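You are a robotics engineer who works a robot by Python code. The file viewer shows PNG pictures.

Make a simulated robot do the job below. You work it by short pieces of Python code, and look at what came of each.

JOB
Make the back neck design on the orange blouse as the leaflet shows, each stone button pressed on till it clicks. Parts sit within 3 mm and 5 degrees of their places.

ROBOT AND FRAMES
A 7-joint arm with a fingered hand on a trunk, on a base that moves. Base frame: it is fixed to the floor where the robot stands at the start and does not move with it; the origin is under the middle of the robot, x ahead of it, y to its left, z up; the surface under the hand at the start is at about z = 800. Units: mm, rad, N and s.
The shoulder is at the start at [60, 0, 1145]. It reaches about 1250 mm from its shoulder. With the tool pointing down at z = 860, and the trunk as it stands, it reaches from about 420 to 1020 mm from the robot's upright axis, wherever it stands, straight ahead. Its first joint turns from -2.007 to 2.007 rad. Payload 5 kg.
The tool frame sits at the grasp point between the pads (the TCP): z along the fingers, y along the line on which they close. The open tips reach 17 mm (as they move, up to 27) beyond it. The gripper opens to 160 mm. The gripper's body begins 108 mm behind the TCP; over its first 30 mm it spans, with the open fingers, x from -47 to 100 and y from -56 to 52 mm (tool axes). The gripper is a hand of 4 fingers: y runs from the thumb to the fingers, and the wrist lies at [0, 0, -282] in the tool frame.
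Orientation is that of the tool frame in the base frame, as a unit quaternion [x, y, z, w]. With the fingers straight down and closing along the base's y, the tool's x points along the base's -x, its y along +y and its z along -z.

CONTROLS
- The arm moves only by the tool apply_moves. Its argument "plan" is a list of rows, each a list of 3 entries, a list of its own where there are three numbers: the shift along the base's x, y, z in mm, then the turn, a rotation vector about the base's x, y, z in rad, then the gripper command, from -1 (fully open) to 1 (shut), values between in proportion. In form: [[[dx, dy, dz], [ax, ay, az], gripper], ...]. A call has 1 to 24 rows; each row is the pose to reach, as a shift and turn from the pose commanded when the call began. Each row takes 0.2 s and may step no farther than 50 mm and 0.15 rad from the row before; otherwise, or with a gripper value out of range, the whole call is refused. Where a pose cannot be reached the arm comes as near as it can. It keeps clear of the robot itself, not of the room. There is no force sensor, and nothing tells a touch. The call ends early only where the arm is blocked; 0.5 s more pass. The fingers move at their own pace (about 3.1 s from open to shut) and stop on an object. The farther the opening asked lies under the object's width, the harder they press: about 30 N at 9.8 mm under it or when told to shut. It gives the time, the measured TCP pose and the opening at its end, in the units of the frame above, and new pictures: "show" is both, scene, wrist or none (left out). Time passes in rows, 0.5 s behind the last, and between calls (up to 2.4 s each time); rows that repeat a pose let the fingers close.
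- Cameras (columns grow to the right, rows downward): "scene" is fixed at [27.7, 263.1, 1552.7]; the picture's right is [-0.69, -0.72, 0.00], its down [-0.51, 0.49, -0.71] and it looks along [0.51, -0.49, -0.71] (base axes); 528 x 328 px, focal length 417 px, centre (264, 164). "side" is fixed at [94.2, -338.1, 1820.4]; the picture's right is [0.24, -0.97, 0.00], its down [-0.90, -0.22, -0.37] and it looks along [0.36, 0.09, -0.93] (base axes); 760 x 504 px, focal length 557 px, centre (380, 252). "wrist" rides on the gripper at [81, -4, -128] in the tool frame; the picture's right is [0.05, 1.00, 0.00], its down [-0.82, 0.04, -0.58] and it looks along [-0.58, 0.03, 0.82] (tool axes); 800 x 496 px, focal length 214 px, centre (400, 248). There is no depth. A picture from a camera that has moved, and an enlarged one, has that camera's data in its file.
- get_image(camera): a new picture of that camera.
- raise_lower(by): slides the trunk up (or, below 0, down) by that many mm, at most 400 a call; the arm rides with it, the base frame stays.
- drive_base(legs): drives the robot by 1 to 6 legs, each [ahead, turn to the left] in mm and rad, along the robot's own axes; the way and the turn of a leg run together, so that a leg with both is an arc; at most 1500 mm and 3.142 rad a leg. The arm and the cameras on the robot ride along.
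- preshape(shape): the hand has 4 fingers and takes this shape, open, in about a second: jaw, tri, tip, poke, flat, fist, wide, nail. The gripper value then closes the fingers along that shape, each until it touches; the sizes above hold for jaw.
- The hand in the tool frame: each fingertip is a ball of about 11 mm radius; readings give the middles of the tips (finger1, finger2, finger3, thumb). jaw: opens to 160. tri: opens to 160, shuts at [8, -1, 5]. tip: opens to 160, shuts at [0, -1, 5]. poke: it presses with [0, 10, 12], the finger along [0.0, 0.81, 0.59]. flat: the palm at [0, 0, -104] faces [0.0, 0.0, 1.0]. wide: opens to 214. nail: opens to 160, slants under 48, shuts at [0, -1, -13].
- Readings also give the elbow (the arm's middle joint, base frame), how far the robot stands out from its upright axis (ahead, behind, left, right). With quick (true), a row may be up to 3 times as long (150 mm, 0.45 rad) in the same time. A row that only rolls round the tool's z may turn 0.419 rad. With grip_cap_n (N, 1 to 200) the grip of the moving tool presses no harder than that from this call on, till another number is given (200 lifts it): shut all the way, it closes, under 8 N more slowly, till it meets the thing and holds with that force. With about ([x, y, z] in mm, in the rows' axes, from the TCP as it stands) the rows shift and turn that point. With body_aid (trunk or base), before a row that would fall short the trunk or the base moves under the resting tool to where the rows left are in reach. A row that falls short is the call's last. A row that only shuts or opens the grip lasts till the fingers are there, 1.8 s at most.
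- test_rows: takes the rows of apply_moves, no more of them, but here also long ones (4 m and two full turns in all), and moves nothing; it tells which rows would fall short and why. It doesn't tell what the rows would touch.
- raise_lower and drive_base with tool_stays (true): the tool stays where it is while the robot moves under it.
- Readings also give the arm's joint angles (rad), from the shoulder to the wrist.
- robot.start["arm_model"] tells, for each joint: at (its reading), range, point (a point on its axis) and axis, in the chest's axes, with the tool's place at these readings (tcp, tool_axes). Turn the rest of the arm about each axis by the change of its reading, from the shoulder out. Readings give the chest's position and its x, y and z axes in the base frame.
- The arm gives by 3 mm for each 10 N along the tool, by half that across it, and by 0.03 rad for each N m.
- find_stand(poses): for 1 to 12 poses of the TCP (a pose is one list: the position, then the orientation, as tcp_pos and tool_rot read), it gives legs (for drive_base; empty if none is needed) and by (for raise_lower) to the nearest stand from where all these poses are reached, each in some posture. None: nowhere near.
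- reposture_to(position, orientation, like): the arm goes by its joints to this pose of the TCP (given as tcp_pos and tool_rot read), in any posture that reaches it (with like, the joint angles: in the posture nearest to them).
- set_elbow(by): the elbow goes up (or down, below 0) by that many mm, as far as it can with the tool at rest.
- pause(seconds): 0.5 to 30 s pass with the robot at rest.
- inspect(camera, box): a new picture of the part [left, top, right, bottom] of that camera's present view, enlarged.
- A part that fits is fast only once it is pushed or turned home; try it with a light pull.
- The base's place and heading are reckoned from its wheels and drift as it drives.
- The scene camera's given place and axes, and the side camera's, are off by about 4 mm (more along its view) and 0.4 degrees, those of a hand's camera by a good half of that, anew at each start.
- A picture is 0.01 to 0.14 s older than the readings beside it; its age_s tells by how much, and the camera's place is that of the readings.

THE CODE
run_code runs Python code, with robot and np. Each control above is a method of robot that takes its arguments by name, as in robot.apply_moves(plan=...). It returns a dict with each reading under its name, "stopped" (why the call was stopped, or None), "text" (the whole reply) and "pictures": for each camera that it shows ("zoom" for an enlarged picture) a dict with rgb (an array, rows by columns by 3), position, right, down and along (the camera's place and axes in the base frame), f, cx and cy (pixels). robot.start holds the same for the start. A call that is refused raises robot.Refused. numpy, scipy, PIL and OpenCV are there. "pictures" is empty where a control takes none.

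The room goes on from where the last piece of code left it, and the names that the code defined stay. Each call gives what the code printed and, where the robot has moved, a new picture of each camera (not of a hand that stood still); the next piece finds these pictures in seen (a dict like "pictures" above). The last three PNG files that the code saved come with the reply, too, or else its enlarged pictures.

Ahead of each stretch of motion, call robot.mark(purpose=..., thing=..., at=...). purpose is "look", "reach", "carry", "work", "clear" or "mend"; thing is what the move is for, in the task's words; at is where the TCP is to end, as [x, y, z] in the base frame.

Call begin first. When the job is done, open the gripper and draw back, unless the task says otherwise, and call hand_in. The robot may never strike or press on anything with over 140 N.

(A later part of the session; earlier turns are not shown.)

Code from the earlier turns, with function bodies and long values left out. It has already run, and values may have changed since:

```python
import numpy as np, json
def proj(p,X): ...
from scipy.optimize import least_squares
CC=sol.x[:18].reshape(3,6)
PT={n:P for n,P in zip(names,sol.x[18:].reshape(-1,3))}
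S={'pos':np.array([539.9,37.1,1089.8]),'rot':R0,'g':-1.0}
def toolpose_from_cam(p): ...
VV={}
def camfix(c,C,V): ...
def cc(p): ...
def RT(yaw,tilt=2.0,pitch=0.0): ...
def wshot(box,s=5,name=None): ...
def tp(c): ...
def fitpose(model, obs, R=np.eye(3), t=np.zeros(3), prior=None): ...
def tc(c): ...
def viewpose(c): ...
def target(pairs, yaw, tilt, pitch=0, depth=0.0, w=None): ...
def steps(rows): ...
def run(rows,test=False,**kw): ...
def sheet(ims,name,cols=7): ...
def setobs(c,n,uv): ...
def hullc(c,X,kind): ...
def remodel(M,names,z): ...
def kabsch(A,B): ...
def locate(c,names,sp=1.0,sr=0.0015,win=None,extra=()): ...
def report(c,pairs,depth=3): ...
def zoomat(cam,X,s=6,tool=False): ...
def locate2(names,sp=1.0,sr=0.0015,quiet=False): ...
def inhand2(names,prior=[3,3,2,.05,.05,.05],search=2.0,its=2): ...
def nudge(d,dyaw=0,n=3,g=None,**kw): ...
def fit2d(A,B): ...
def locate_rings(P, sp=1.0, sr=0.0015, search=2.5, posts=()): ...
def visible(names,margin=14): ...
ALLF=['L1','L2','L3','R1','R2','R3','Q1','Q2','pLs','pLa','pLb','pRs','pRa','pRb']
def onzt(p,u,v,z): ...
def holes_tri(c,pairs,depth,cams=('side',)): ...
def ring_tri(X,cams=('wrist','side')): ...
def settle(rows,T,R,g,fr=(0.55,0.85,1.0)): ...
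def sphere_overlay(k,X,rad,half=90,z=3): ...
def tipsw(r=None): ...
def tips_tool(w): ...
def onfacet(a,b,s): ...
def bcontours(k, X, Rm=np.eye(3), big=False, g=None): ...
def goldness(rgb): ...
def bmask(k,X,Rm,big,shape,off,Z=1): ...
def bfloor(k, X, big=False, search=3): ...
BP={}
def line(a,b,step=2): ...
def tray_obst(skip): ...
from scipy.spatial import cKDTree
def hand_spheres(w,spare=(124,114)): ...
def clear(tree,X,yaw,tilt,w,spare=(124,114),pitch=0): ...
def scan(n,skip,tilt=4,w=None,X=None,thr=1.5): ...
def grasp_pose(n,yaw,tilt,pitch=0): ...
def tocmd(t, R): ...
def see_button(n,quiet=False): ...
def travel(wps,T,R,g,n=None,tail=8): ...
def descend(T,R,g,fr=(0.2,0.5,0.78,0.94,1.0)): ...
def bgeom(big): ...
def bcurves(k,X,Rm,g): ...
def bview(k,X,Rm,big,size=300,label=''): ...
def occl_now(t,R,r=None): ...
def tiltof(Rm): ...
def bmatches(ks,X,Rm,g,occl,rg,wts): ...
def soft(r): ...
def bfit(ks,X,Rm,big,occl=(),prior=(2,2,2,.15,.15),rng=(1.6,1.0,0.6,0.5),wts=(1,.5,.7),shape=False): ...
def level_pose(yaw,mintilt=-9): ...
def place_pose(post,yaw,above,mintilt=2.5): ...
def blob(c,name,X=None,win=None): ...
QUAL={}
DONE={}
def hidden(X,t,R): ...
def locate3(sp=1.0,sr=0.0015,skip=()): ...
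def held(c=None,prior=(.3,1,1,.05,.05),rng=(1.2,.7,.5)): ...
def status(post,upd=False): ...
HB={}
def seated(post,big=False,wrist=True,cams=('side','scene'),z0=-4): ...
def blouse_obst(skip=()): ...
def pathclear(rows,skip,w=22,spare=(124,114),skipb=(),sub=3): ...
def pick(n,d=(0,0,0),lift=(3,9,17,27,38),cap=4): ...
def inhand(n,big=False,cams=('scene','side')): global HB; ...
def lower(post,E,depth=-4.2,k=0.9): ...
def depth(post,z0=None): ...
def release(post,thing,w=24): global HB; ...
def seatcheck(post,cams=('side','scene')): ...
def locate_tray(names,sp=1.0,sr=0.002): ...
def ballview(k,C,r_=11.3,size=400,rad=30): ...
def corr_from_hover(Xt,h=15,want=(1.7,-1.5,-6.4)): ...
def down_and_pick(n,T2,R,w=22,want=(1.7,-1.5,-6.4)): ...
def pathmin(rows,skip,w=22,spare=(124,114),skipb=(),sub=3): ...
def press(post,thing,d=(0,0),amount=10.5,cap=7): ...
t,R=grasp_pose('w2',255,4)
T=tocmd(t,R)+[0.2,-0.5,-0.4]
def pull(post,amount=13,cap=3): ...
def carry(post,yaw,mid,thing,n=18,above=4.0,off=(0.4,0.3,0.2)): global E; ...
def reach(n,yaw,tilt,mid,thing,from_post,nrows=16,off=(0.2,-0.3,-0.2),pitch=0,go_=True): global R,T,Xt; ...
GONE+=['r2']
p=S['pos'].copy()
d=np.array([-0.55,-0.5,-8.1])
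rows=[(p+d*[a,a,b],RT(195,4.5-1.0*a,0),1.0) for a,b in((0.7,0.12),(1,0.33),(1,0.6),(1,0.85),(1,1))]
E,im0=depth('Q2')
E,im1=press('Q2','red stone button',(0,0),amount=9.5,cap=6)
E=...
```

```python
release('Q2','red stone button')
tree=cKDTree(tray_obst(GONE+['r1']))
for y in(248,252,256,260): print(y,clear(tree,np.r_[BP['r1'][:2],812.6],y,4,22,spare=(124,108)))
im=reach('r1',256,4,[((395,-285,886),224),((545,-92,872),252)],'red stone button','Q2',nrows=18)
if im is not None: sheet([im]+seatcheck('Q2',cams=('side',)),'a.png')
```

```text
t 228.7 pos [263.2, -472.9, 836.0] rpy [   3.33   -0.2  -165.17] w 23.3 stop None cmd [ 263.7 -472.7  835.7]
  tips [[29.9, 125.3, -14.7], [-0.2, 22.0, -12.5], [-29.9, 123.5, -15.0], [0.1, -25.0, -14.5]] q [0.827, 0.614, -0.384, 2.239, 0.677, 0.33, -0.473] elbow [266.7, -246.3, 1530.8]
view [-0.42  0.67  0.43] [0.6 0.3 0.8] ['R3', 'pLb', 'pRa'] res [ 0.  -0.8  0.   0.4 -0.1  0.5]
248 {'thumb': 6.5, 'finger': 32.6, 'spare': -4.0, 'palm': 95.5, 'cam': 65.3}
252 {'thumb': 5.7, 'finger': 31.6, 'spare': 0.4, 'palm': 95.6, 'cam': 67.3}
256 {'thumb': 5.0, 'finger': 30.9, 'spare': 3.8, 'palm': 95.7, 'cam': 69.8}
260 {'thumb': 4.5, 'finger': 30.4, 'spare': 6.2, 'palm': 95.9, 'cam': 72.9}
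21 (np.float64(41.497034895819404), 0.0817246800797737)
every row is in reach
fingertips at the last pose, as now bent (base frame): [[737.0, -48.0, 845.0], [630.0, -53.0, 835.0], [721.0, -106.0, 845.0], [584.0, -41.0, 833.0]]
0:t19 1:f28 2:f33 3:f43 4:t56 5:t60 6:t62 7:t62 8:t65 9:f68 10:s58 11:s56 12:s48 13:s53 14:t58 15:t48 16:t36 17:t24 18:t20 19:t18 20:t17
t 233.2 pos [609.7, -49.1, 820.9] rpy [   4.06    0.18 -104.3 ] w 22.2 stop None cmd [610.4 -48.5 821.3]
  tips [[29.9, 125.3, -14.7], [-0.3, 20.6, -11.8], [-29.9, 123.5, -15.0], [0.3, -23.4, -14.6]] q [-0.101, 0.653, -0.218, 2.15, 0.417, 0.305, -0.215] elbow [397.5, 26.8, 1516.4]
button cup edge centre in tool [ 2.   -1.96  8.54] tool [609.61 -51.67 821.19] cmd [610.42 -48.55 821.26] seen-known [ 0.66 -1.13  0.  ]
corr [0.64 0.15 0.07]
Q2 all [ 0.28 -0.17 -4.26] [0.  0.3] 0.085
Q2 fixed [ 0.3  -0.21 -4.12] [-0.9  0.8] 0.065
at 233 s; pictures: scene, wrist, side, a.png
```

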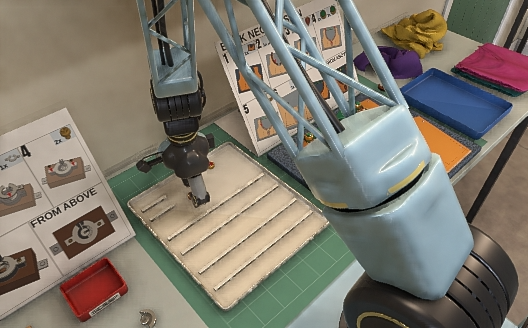

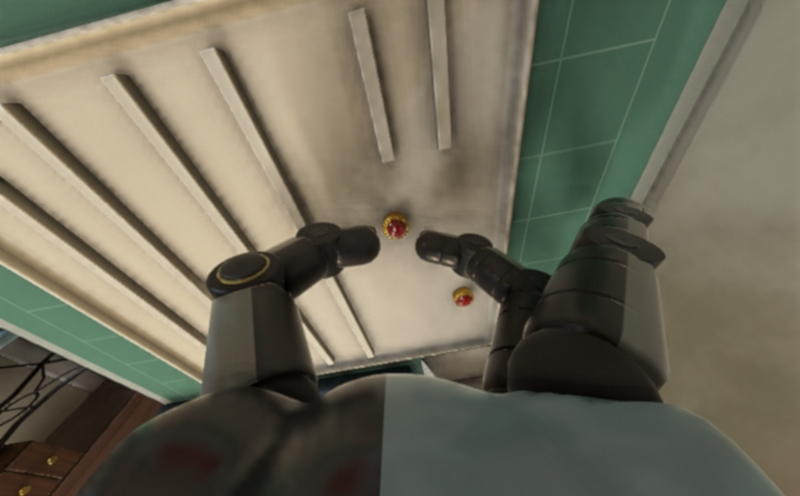

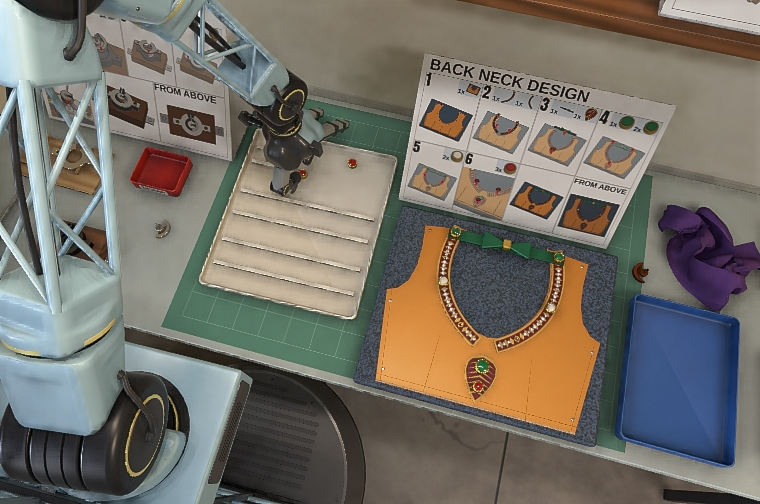

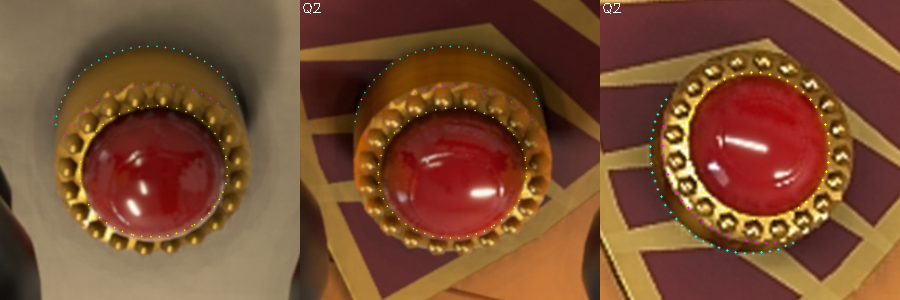

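```python
r=down_and_pick('r1',T+[0.6,0.3,0.3],R)
```

```text
t 234.5 pos [609.8, -47.0, 806.4] rpy [   4.06    0.18 -104.14] w 22.2 stop None cmd [611.  -48.2 806.6]
  tips [[29.9, 125.3, -14.7], [-0.3, 20.6, -11.8], [-29.9, 123.5, -15.0], [0.3, -23.4, -14.6]] q [-0.089, 0.681, -0.201, 2.143, 0.426, 0.283, -0.222] elbow [406.1, 23.4, 1505.1]
button cup edge centre in tool [ 0.86 -2.31 -6.3 ] tool [610.09 -50.09 806.42] cmd [611.02 -48.25 806.56] seen-known [-0.5  -0.37  0.  ]
left over [-0.98 -0.62 -0.15]
t 236.9 pos [609.8, -48.1, 844.7] rpy [   4.06    0.18 -104.3 ] w 11.4 stop None cmd [610.2 -48.7 844.4]
  tips [[30.6, 106.3, -1.0], [-0.4, 15.7, -11.9], [-30.1, 105.7, -0.8], [0.5, -19.6, -14.6]] q [-0.147, 0.611, -0.271, 2.154, 0.429, 0.354, -0.222] elbow [380.4, 30.6, 1530.4]
in hand [ 2.02 -2.03  0.35] world tilt [2.1 1.8] err 0.032
at 237 s; pictures: scene, wrist, side, w2.png, a.png
```

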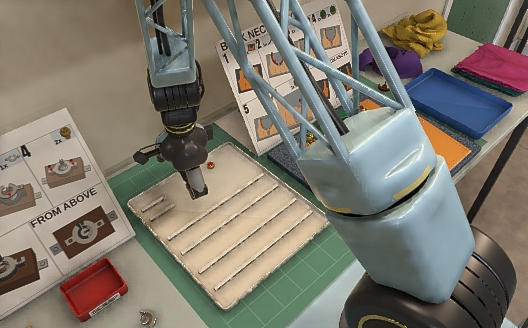

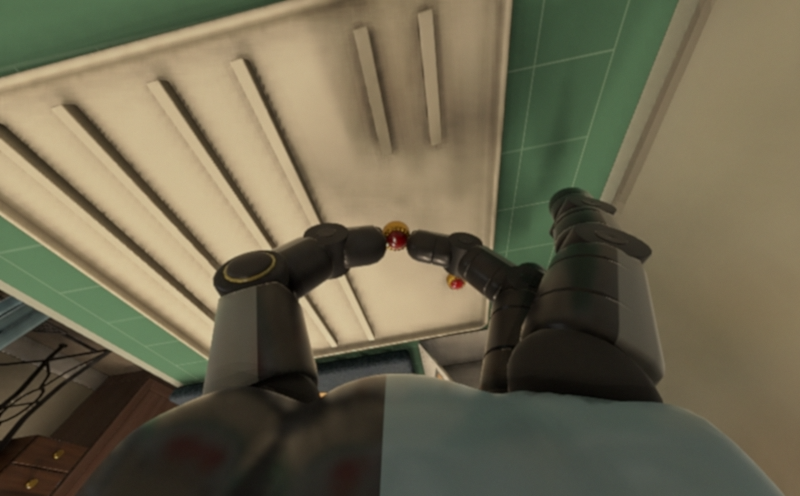

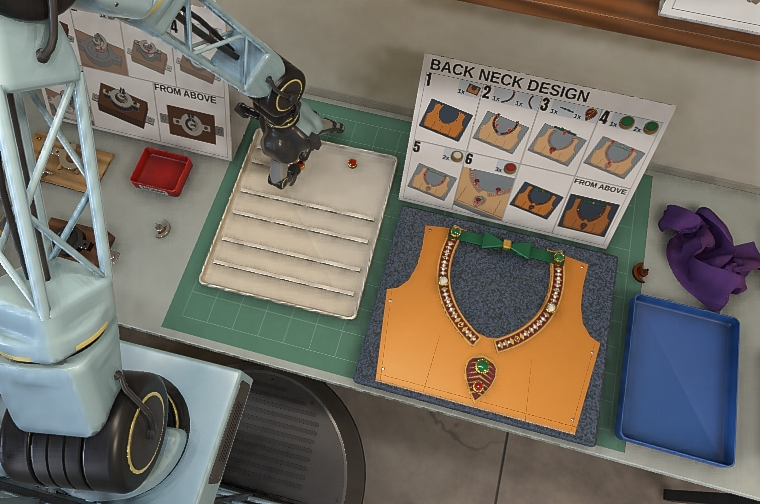

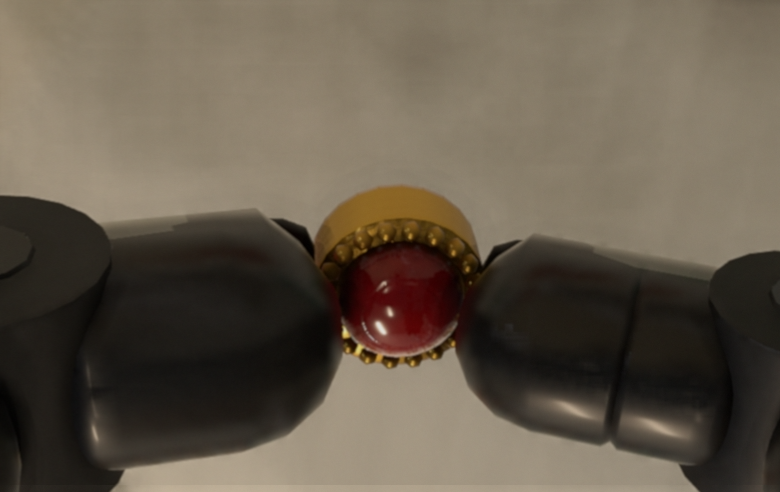

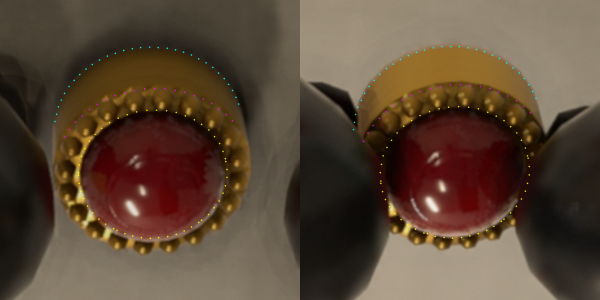

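```python
GONE+=['r1']
HB['X']=np.array([1.4,-2.05,1.5]);HB['R']=RT(0,4.8,0.4).as_matrix().T
r=carry('L3',231,[((548,-100,870),253,4),((445,-270,882),241,4.4)],'red stone button',n=16,off=(0,0,0.2))
```

```text
tilt,pitch 4.8 0.4 tool [ 367.5 -424.7  837.4]
19 (np.float64(34.9204176054158), 0.033391088167661606)
every row is in reach
fingertips at the last pose, as now bent (base frame): [[470.0, -465.0, 848.0], [381.0, -432.0, 851.0], [432.0, -512.0, 848.0], [353.0, -409.0, 850.0]]
0:s26 1:s33 2:s42 3:s53 4:s47 5:s41 6:s46 7:s48 8:s52 9:s45 10:s44 11:s41 12:s41 13:f39 14:s31 15:s17 16:s14 17:s11 18:s10
t 240.9 pos [369.8, -422.9, 836.2] rpy [   4.97    0.29 -128.86] w 11.3 stop None cmd [ 370.1 -423.   837.9]
  tips [[30.6, 106.3, -1.0], [-0.4, 15.7, -11.9], [-30.1, 105.7, -0.8], [0.5, -19.6, -14.6]] q [0.785, 0.59, -0.194, 2.231, 0.511, 0.279, -0.752] elbow [277.9, -227.6, 1539.0]
view [-0.6   1.35  0.05] [1.1 0.6 0.8] ['R3', 'pLb'] res [ 0.  -0.5 -0.2  0.2]
in hand [ 1.23 -1.9   1.87] moved [-0.17  0.15  0.37] axis [ 0.034  0.089 -0.995] err 0.063
>> bottom centre minus L3 tip [1.18 0.17 2.37] tilt [1.1 1.2] | cmd-tool [1.48 1.29 1.76]
at 241 s; pictures: scene, wrist, side, a.png, w2.png
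```

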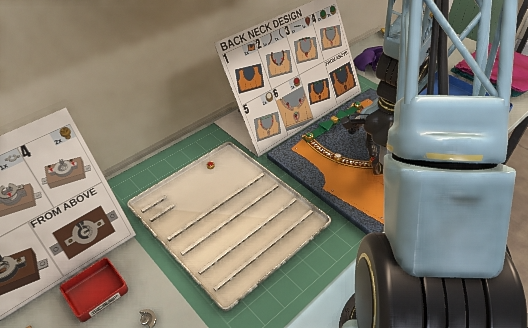

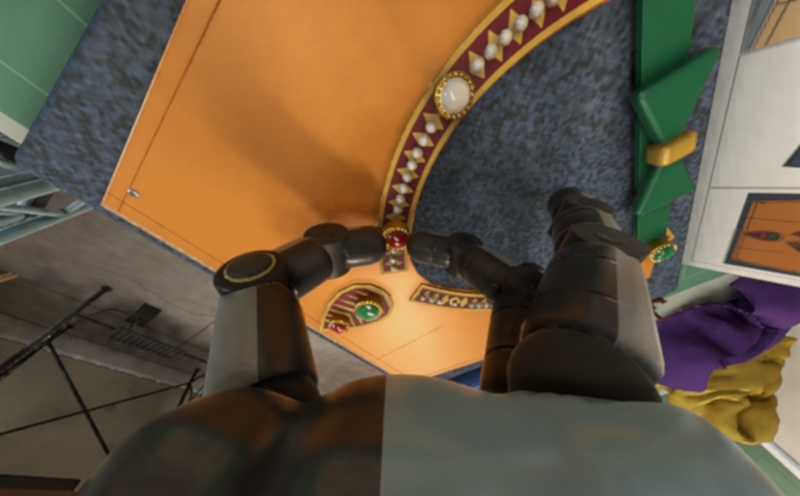

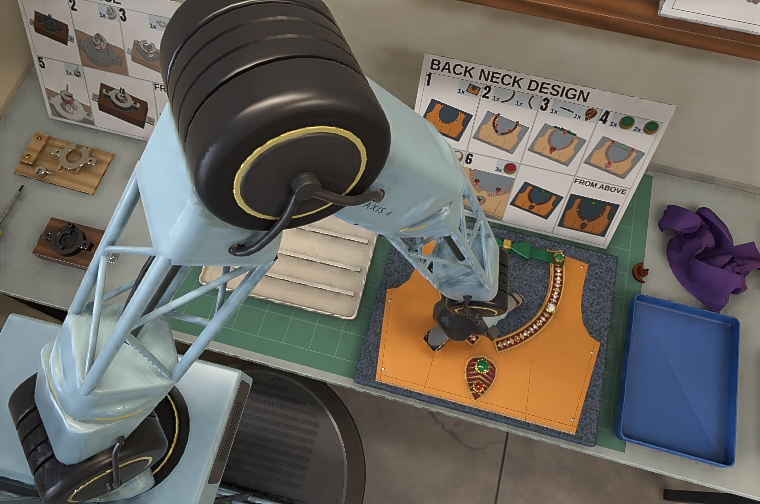

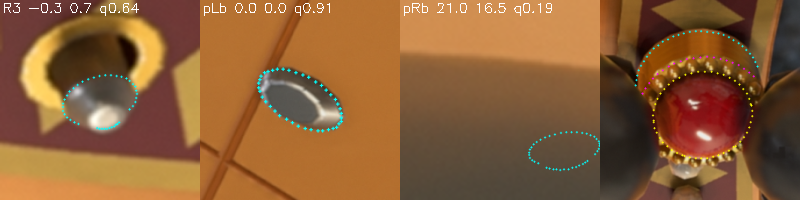

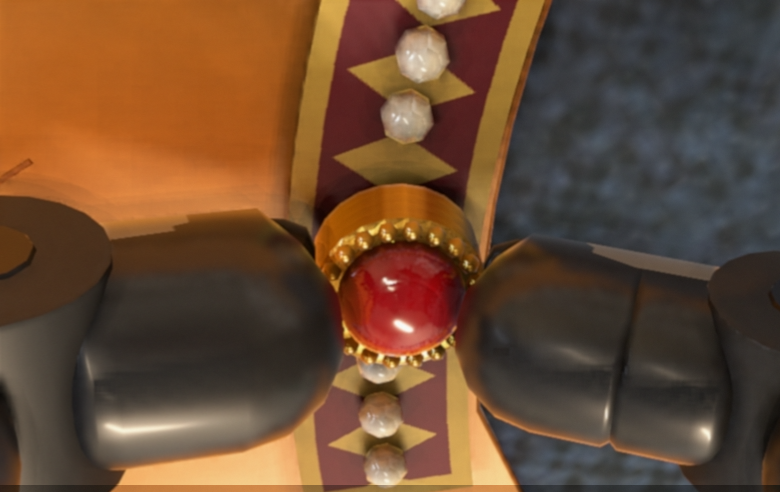

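```python
SEAT={'Q1':[0.2,-0.05,-4.05],'Q2':[0.2,-0.15,-4.1],'L1':[-0.1,0.15,-4.0],'R1':[0.1,0,-4.0],'L2':[0.07,0.12,-4.05],'R2':[0.15,-0.15,-4.05],'L3':[0,0,-4.05],'R3':[0,0,-4.05]}
_locate3=locate3
def locate3(sp=1.0,sr=0.0015,skip=()):
    base=robot.get_image(camera='wrist')['pictures']['wrist'];t,R=toolpose_from_cam(base)
    names=[n for n,u,v in visible([n for n in ALLF if n not in DONE and n not in skip],10) if not hidden(PT[n],t,R)]
    btn=[n for n,u,v in visible([n for n in DONE if n not in skip],35) if not any(hidden(PT[n]+d,t,R) for d in([0,0,6],[10,0,0],[-10,0,0],[0,10,0],[0,-10,0])) and np.linalg.norm(PT[n]-t)<190 and v<360]
    cs={n:zoomat('wrist',PT[n]) for n in names+btn};c0=list(cs.values())[0]
    for it in range(2):
        ims=[];uvs=[];used=[]
        for n in names:
            uv,im=blob(cs[n],n); ims.append(im)
            if QUAL[n]>0.42: uvs.append((cs[n],PT[n],uv,1.5));used.append(n)
        for n in btn:
            k=cc(cs[n]);Xs=PT[n]+SEAT[n];X,Rm,e=bfit([k],Xs,np.eye(3),n=='Q1',prior=(1.5,1.5,.3,.01,.01));ims.append(bview(k,X,Rm,n=='Q1',200,n))
            uvs.append((cs[n],Xs+[0,0,7],proj(k,X+[0,0,7]),2.2));used.append(n)
        def res(v):
            return np.r_[soft(np.concatenate([(proj(camfix(c,CC,{c['view']:v}),X)-uv)/sg for c,X,uv,sg in uvs]))*1.5,v/np.array([sp]*3+[sr]*3)]
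        s=least_squares(res,VV.get(c0['view'],np.zeros(6)),x_scale=[1,1,1,.005,.005,.005])
        VV[c0['view']]=s.x
    print('view',s.x[:3].round(2),(s.x[3:]*1e3).round(1),used,'res',s.fun[:-6].round(1))
    return c0,ims
E,ims=status('L3');sheet(ims,'a.png')
```

```text
view [-0.52  1.46  0.14] [0.5 0.4 1.4] ['R3', 'pLb', 'Q1', 'L2', 'Q2'] res [-0.7 -0.6  0.2  0.7 -0.5  0.6  0.4 -1.2 -0.2  0.2]
in hand [ 1.15 -1.92  1.91] moved [-0.25  0.13  0.41] axis [ 0.044  0.089 -0.995] err 0.067
>> bottom centre minus L3 tip [1.2  0.22 2.42] tilt [1.5 1.7] | cmd-tool [1.4  1.18 1.66]
at 241 s; pictures: a.png
```

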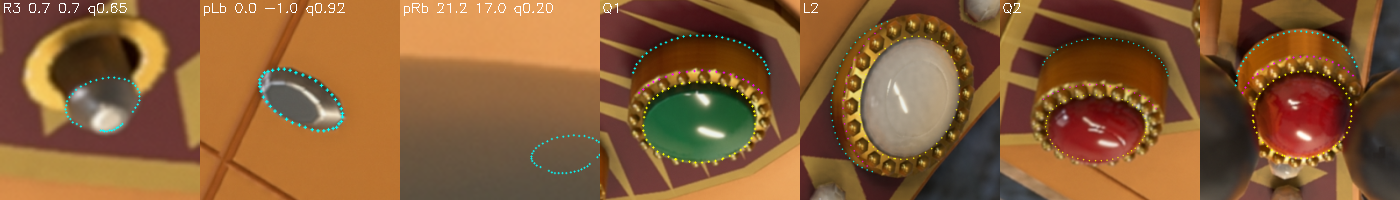

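```python
r=lower('L3',np.array([0.85,0.1,3.7]),depth=-4.0)
E,im0=depth('L3');sheet([im0],'a.png');c=wshot([330,190,460,272],6,'w2.png')
```

```text
t 242.2 pos [369.2, -422.7, 831.0] rpy [   5.07    0.24 -128.86] w 11.5 stop None cmd [ 369.3 -423.1  830.2]
  tips [[30.6, 106.3, -1.0], [-0.4, 15.7, -11.9], [-30.1, 105.7, -0.8], [0.5, -19.6, -14.6]] q [0.798, 0.6, -0.182, 2.231, 0.517, 0.265, -0.759] elbow [277.9, -231.6, 1533.4]
view [-1.    0.24  1.09] [ 0.1  0.2 -0.7] ['R3', 'pLb', 'Q1', 'L2', 'Q2'] res [-1.1 -0.5  0.2  0.2 -0.6  0.8  0.8 -0.4 -0.3  0.5]
>> L3 bottom minus tip [ 0.14  0.11 -4.06] on-axis depth -4.32 tilt [0.4 0.4] err 0.069 | cmd-tool [ 1.65  0.81 -0.36]
at 242 s; pictures: scene, wrist, side, a.png, w2.png
```

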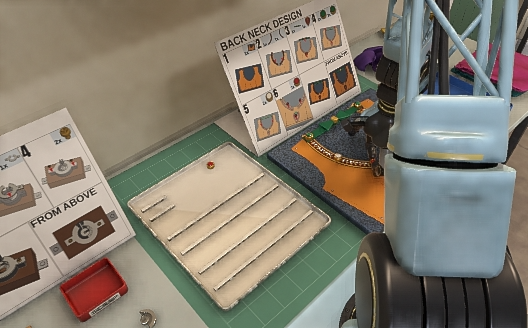

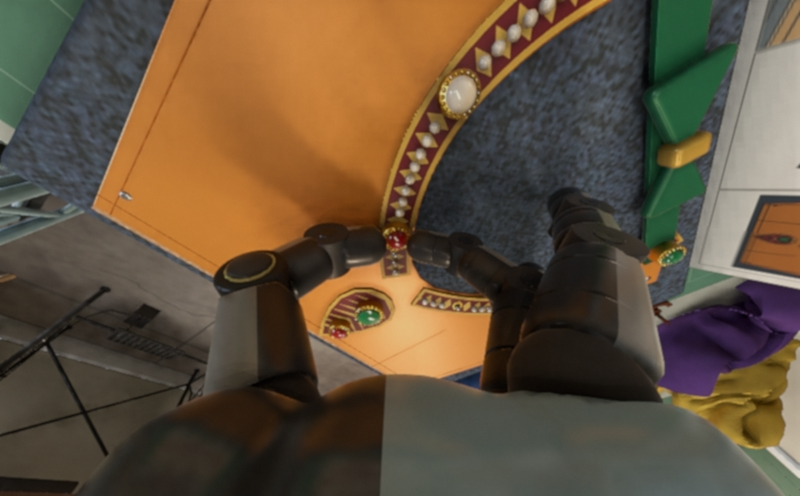

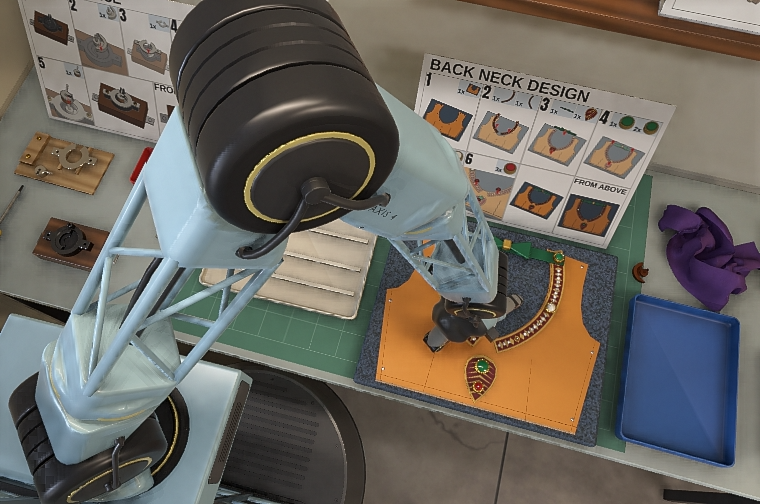

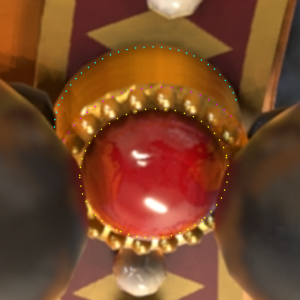

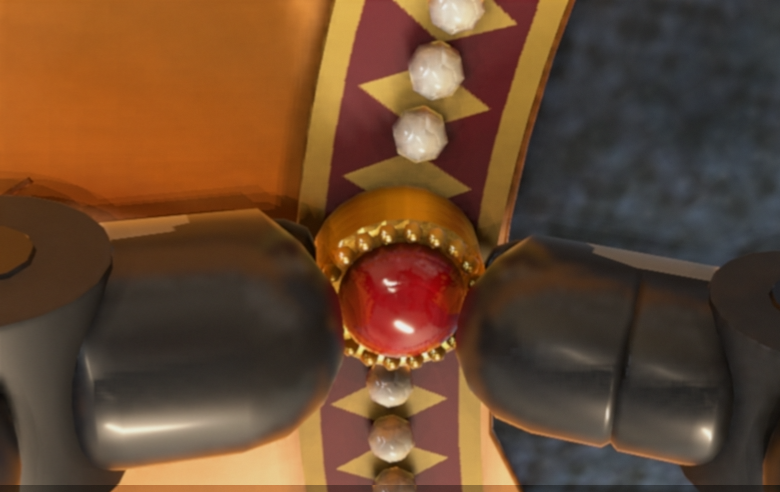

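```python
E,im1=press('L3','red stone button',(0,0),amount=10.5,cap=6)
if np.linalg.norm(E[:2])<0.9 and E[2]<-2.5:
    E,im2=pull('L3',13.1);sheet([im0,im1,im2],'a.png')
c=wshot([330,190,460,272],6,'w2.png')
```

```text
t 243.3 pos [368.9, -423.1, 828.1] rpy [   5.33    0.25 -128.86] w 16.1 stop None cmd [ 369.3 -423.1  819.7]
  tips [[29.9, 101.8, 0.9], [-0.2, 16.2, -13.9], [-30.1, 100.1, 0.8], [-0.1, -19.8, -14.9]] q [0.806, 0.607, -0.171, 2.232, 0.52, 0.255, -0.764] elbow [275.4, -234.9, 1530.5]
view [-0.1   1.58 -0.26] [ 0.5 -0.1 -1.5] ['R3', 'pLb', 'Q1', 'L2', 'Q2'] res [-1.2 -0.6  0.2  0.1 -0.6  0.7  0.9 -0.3 -0.3  0.1]
>> L3 bottom minus tip [ 0.18  0.24 -3.9 ] on-axis depth -4.35 tilt [ 0.5 -0. ] err 0.071 | cmd-tool [ 2.01  0.6  -8.14]
t 244.8 pos [369.0, -421.9, 831.9] rpy [   5.02    0.39 -128.75] w 10.9 stop None cmd [ 369.3 -423.1  832.8]
  tips [[30.1, 109.3, -2.9], [-0.3, 15.1, -13.0], [-30.3, 108.5, -2.9], [-0.5, -20.1, -13.7]] q [0.796, 0.597, -0.183, 2.232, 0.511, 0.269, -0.756] elbow [274.4, -231.0, 1536.8]
view [ 0.73  1.59 -0.03] [0.4 0.  0.4] ['R3', 'pLb', 'Q1', 'L2', 'Q2'] res [-0.9 -0.5  0.3  0.5 -0.6  0.5  0.8 -1.  -0.3  0.1]
>> L3 bottom minus tip [ 0.14  0.09 -3.99] on-axis depth -4.23 tilt [0.6 0.4] err 0.071 | cmd-tool [1.71 0.9  0.73]
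at 245 s; pictures: scene, wrist, side, a.png, w2.png
```

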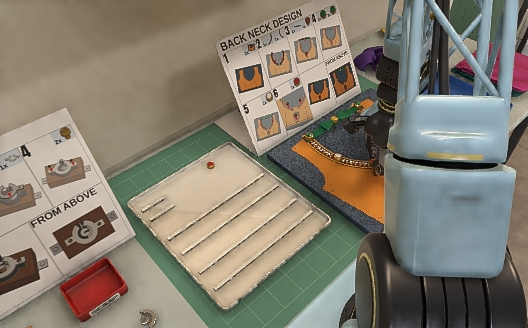

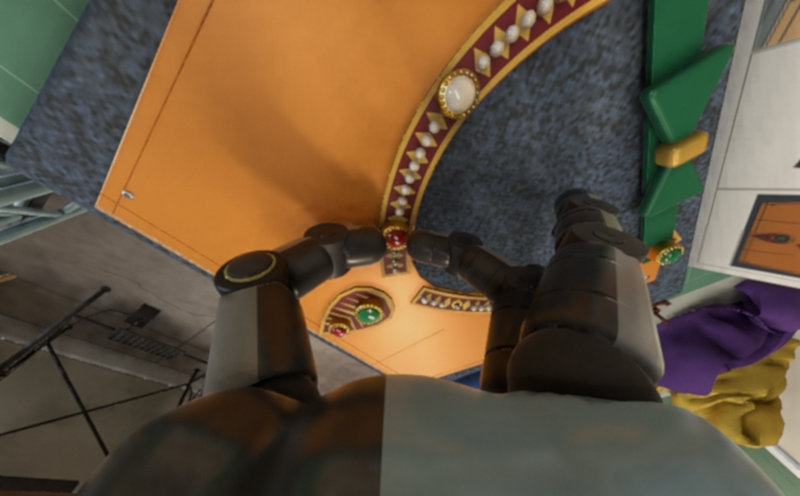

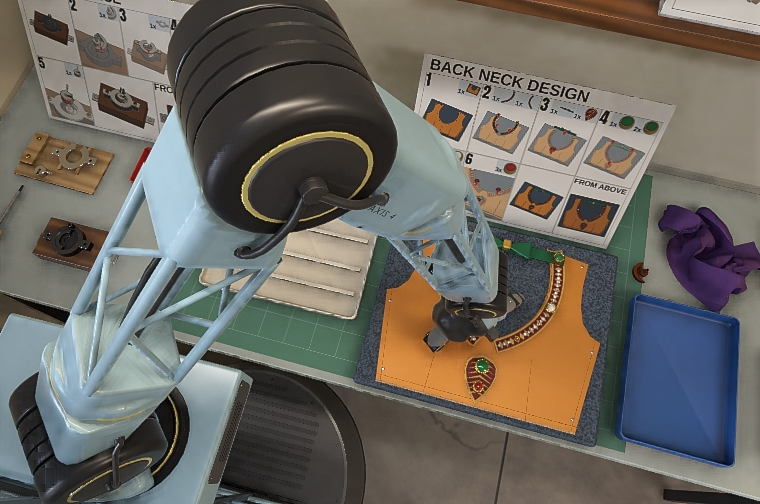

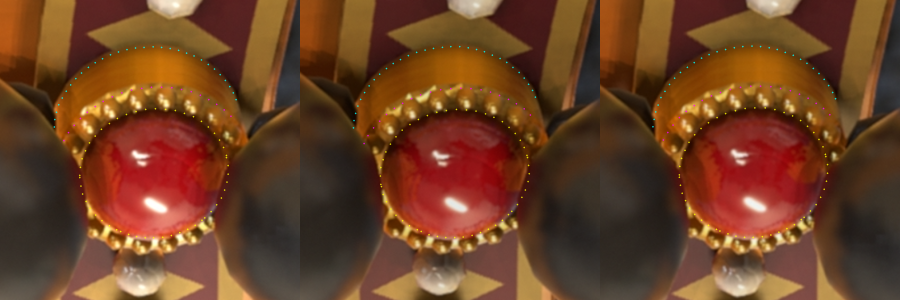

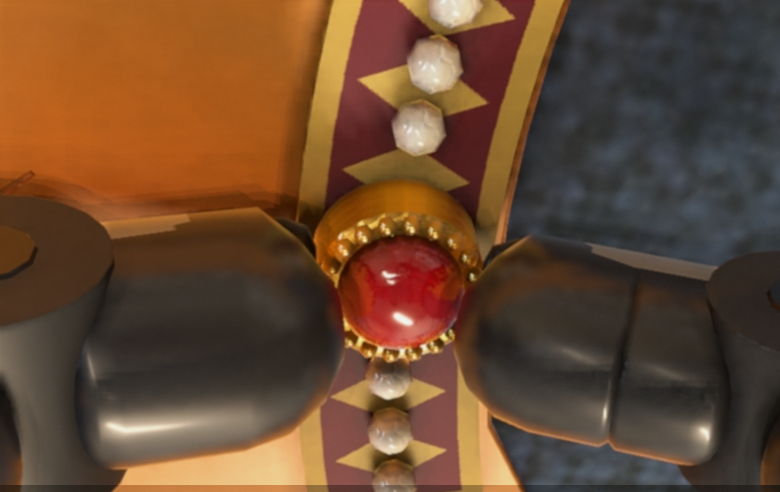

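```python
release('L3','red stone button')
tree=cKDTree(tray_obst(GONE+['r3']))
for y in(315,320,325,335,338,341,344,347): print(y,clear(tree,np.r_[BP['r3'][:2],812.6],y,4,22,spare=(124,108)))
im=reach('r3',341,4,[((440,-285,886),272),((545,-165,878),318),((615,-142,866),338)],'red stone button','L3',nrows=18)
if im is not None: sheet([im]+seatcheck('L3',cams=('side',)),'a.png')
```

```text
t 246.5 pos [368.9, -422.8, 836.1] rpy [   5.12    0.34 -128.75] w 23.1 stop None cmd [ 369.3 -423.1  835.8]
  tips [[31.1, 122.7, -13.4], [-0.4, 22.6, -11.4], [-30.2, 124.6, -15.3], [0.6, -25.2, -13.1]] q [0.791, 0.59, -0.188, 2.232, 0.508, 0.276, -0.75] elbow [275.6, -228.9, 1539.2]
view [-0.99  1.6  -0.69] [ 0.8  0.2 -0.5] ['R3', 'pLb', 'Q1', 'L2', 'Q2'] res [-1.  -1.   0.1  0.3 -0.5  0.6  0.7 -0.3 -0.3  0.3]
315 {'thumb': 32.8, 'finger': 3.4, 'spare': 8.8, 'palm': 43.5, 'cam': 112.4}
320 {'thumb': 29.9, 'finger': 4.8, 'spare': 0.7, 'palm': 42.0, 'cam': 111.1}
325 {'thumb': 27.3, 'finger': 6.3, 'spare': -7.8, 'palm': 41.1, 'cam': 110.1}
335 {'thumb': 23.3, 'finger': 10.2, 'spare': 1.8, 'palm': 41.1, 'cam': 108.7}
338 {'thumb': 22.5, 'finger': 11.5, 'spare': 7.2, 'palm': 41.6, 'cam': 108.4}
341 {'thumb': 21.7, 'finger': 12.9, 'spare': 13.0, 'palm': 42.3, 'cam': 108.2}
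344 {'thumb': 21.0, 'finger': 14.4, 'spare': 12.3, 'palm': 42.6, 'cam': 108.1}
347 {'thumb': 20.4, 'finger': 15.8, 'spare': 7.2, 'palm': 43.0, 'cam': 108.0}
21 (np.float64(31.967872822655856), 0.13076893078546875)
every row is in reach
fingertips at the last pose, as now bent (base frame): [[668.0, -14.0, 843.0], [664.0, -119.0, 834.0], [725.0, -33.0, 845.0], [649.0, -164.0, 832.0]]
0:t19 1:f34 2:f42 3:f47 4:f50 5:s56 6:t63 7:s55 8:s47 9:s49 10:t68 11:t69 12:t67 13:t64 14:t64 15:t52 16:t30 17:t26 18:f23 19:f22 20:f21
t 250.9 pos [655.2, -139.2, 822.0] rpy [  3.83   0.05 -18.77] w 22.0 stop None cmd [ 658.  -140.3  821.3]
  tips [[30.3, 124.8, -15.1], [-0.3, 21.2, -11.0], [-30.2, 124.6, -15.3], [-0.4, -24.2, -14.0]] q [0.37, 0.719, 0.14, 1.95, -0.058, 0.473, -1.456] elbow [399.2, -123.8, 1490.4]
button cup edge centre in tool [-1.32 -2.09  9.95] tool [ 654.81 -139.76  822.62] cmd [ 657.99 -140.25  821.26] seen-known [-0.95  0.53  0.  ]
corr [ 3.03 -0.46 -1.35]
L3 all [ 0.11  0.19 -3.95] [0.6 0.3] 0.08
L3 fixed [ 0.06  0.19 -4.18] [0.3 1. ] 0.066
at 251 s; pictures: scene, wrist, side, a.png
```

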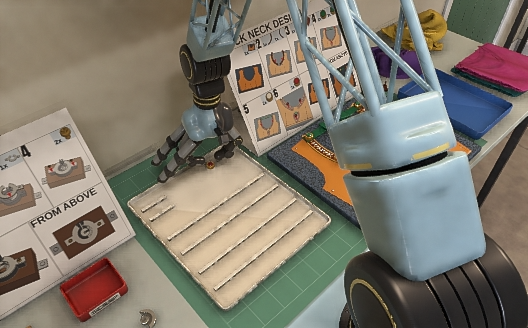

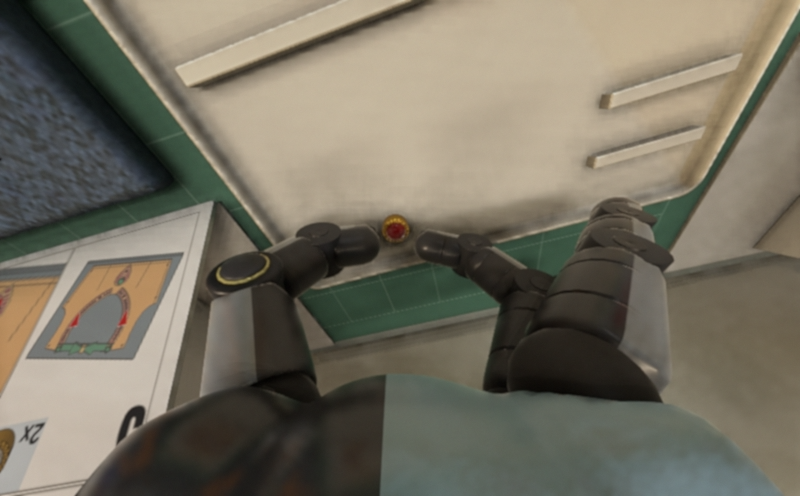

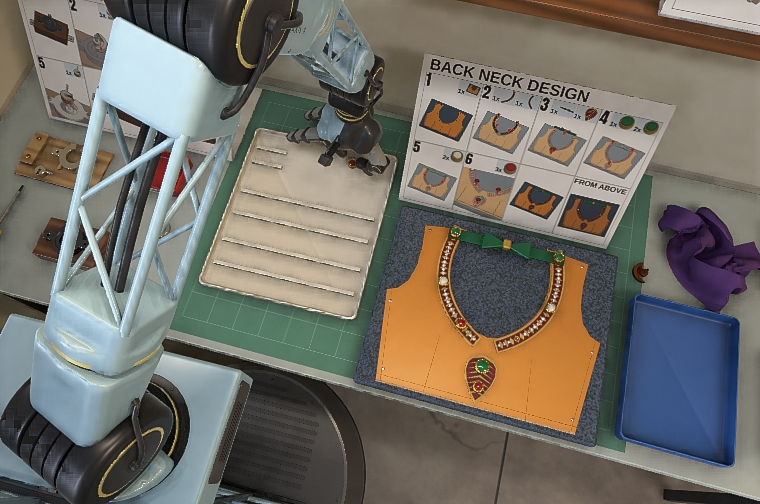

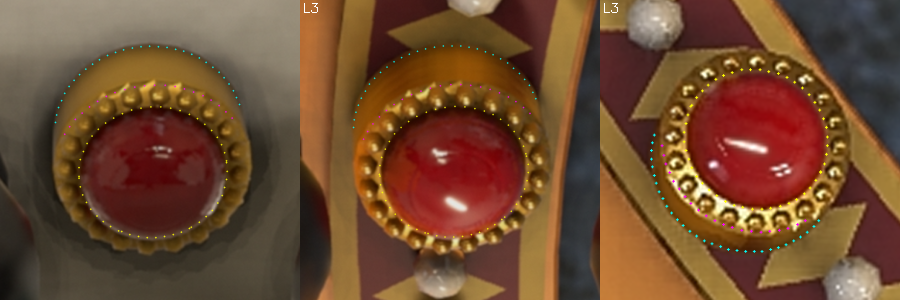

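```python
r=down_and_pick('r3',T+[1.3,-0.2,0.0],R)
```

```text
t 252.3 pos [656.5, -140.4, 806.4] rpy [  3.83   0.05 -18.77] w 22.0 stop None cmd [ 659.3 -140.5  806.3]
  tips [[30.3, 124.8, -15.1], [-0.3, 21.2, -11.0], [-30.2, 124.6, -15.3], [-0.4, -24.2, -14.0]] q [0.37, 0.749, 0.136, 1.941, -0.061, 0.452, -1.454] elbow [409.7, -130.3, 1480.6]
button cup edge centre in tool [ 0.73 -0.51 -6.42] tool [ 658.18 -141.36  806.17] cmd [ 659.29 -140.45  806.26] seen-known [0.66 0.06 0.  ]
left over [1.24 0.61 0.09]
t 254.7 pos [659.4, -137.9, 844.6] rpy [  3.83   0.05 -18.77] w 10.6 stop None cmd [ 660.3 -140.   844.3]
  tips [[29.8, 106.3, -0.5], [-0.3, 16.3, -10.9], [-30.3, 106.4, -0.5], [0.1, -19.6, -14.1]] q [0.375, 0.686, 0.15, 1.944, -0.058, 0.511, -1.45] elbow [389.2, -124.1, 1501.5]
in hand [-0.19 -0.9   1.72] world tilt [-9.8  0.6] err 0.108
at 255 s; pictures: scene, wrist, side, w2.png, a.png
```

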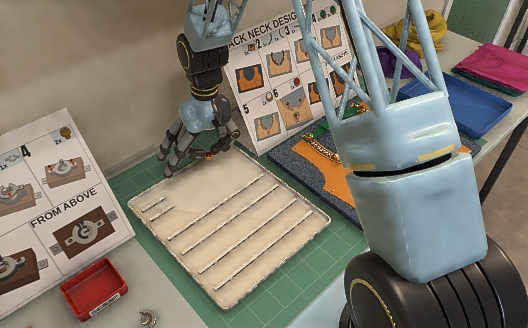

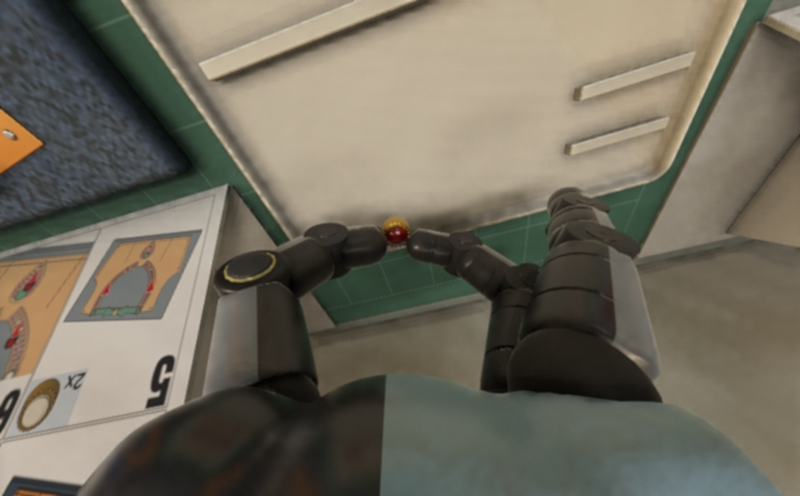

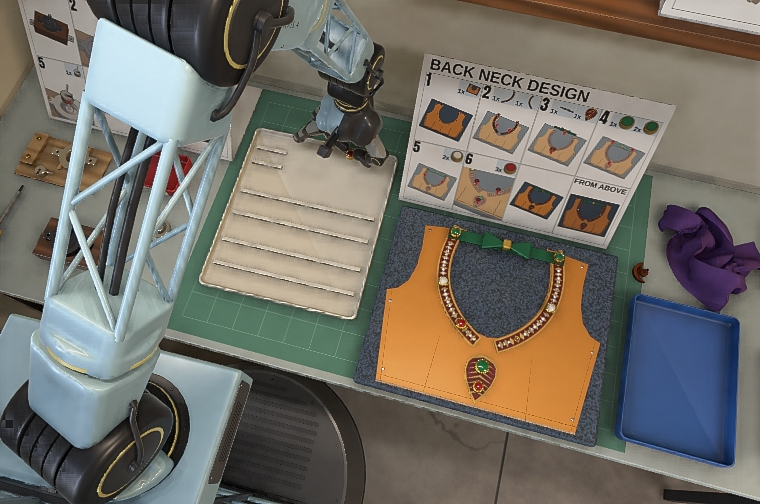

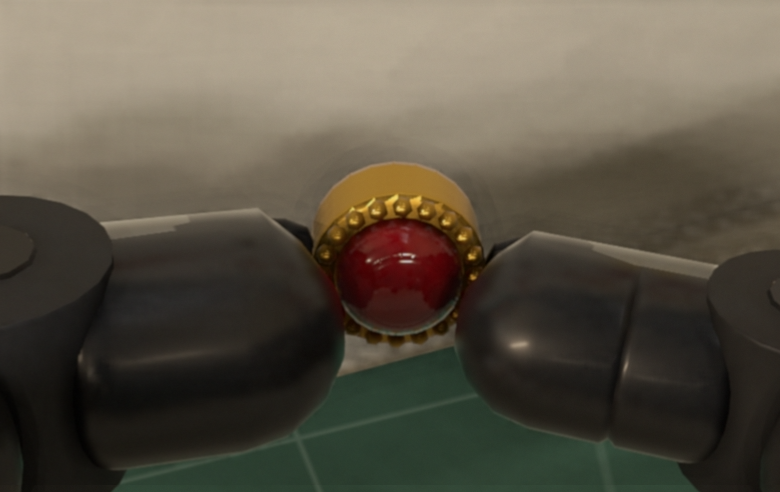

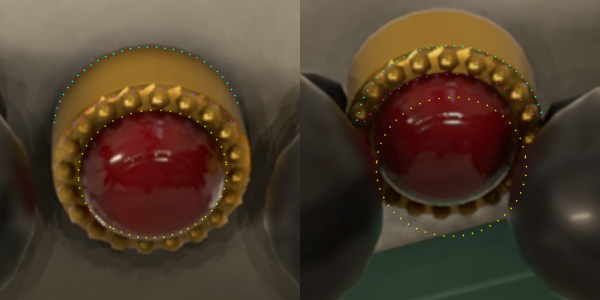

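```python
z=zoomat('wrist',np.array([3.5,-1.5,-3.]),tool=True);t_,R_=viewpose(z)
Xb=t_+R_@np.array([4.2,-1.8,1.7]);ks=[cc(z)]+[cc(zoomat(cm,Xb+[0,0,4])) for cm in('scene','side')]
X1,Rm1,e=bfit(ks[:1],Xb,np.eye(3),False,occl_now(t_,R_),prior=(1,1,.5,.15,.15));print((R_.T@(X1-t_)).round(2),tiltof(Rm1),(R_.T@Rm1)[:,2].round(3),e)
X,Rm,e=bfit(ks,X1,Rm1,False,occl_now(t_,R_));print((R_.T@(X-t_)).round(2),tiltof(Rm),(R_.T@Rm)[:,2].round(3),e,(S['pos']-t_).round(2))
sheet([bview(k,X1,Rm1,False) for k in ks]+[bview(k,X,Rm,False) for k in ks],'a.png',cols=3)
```

```text
[ 4.15 -2.12  1.69] [-1.6  0.6] [ 0.03   0.067 -0.997] 0.03536754355296181
[ 3.79 -2.13  2.28] [-2.2  0.6] [ 0.041  0.064 -0.997] 0.08505615260843824 [ 0.19 -1.32 -0.5 ]
at 255 s; pictures: a.png
```

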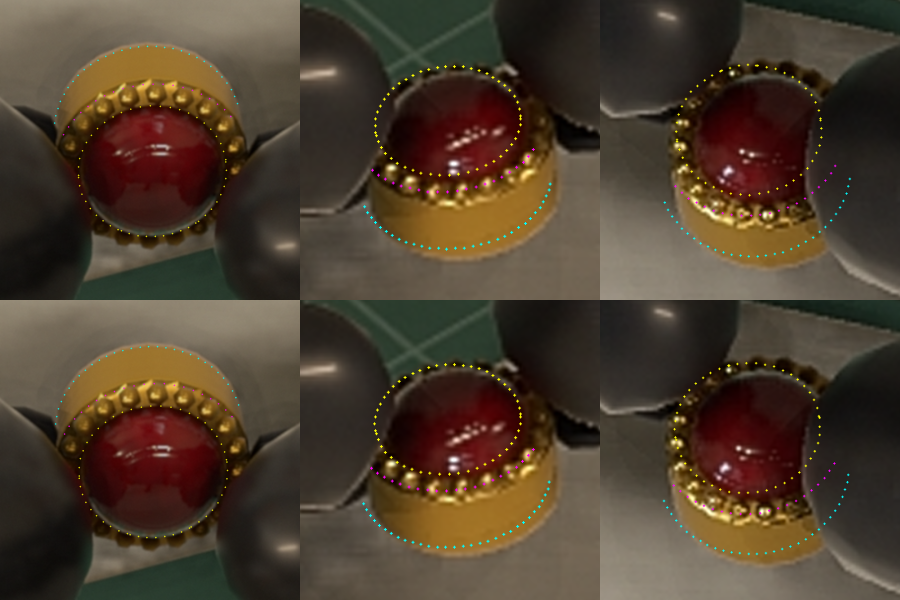

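```python
GONE+=['r3']
HB={'X':np.array([4.0,-2.1,1.9]),'R':RT(0,4.0,0.6).as_matrix().T,'big':False}
r=carry('R3',312,[((585,-170,870),337,4),((455,-350,886),322,4)],'red stone button',n=18,off=(0,0,0.4))
```

```text
tilt,pitch 4.0 0.6 tool [ 368.3 -526.9  837.8]
21 (np.float64(34.37175382733556), 0.03668033618370352)
every row is in reach
fingertips at the last pose, as now bent (base frame): [[427.0, -432.0, 847.0], [379.0, -515.0, 851.0], [467.0, -476.0, 847.0], [353.0, -539.0, 851.0]]
0:t28 1:s32 2:s42 3:s57 4:t61 5:t60 6:t59 7:t60 8:t58 9:t51 10:t48 11:t49 12:s46 13:s37 14:s31 15:s31 16:t29 17:s16 18:s12 19:s10 20:s9
t 259.3 pos [367.9, -524.5, 839.3] rpy [  3.97   0.39 -48.04] w 10.6 stop None cmd [ 369.1 -525.5  838.5]
  tips [[29.9, 105.0, -1.1], [1.0, 14.7, -10.8], [-30.3, 106.4, -0.5], [0.1, -19.6, -14.1]] q [1.127, 0.696, 0.072, 1.939, 0.035, 0.531, -1.834] elbow [215.6, -318.5, 1500.9]
view [-1.96  0.02 -0.82] [ 0.5 -0.3  0.3] ['pLs', 'pRs', 'pRa', 'pRb', 'Q1', 'R1', 'L2', 'R2', 'L3'] res [-0.2 -0.6  0.  -0.3  0.6 -0.1 -0.  -0.5 -0.5 -1.7 -0.1  0.7  0.8  1.4
  0.5  0.5 -1.1  1.7]
in hand [ 4.04 -2.04  1.91] moved [0.04 0.06 0.01] axis [ 0.019  0.038 -0.999] err 0.053
>> bottom centre minus R3 tip [-1.66  0.19  4.41] tilt [-1.7 -0.6] | cmd-tool [2.51 1.29 0.28]
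at 259 s; pictures: scene, wrist, side, a.png, w2.png
```

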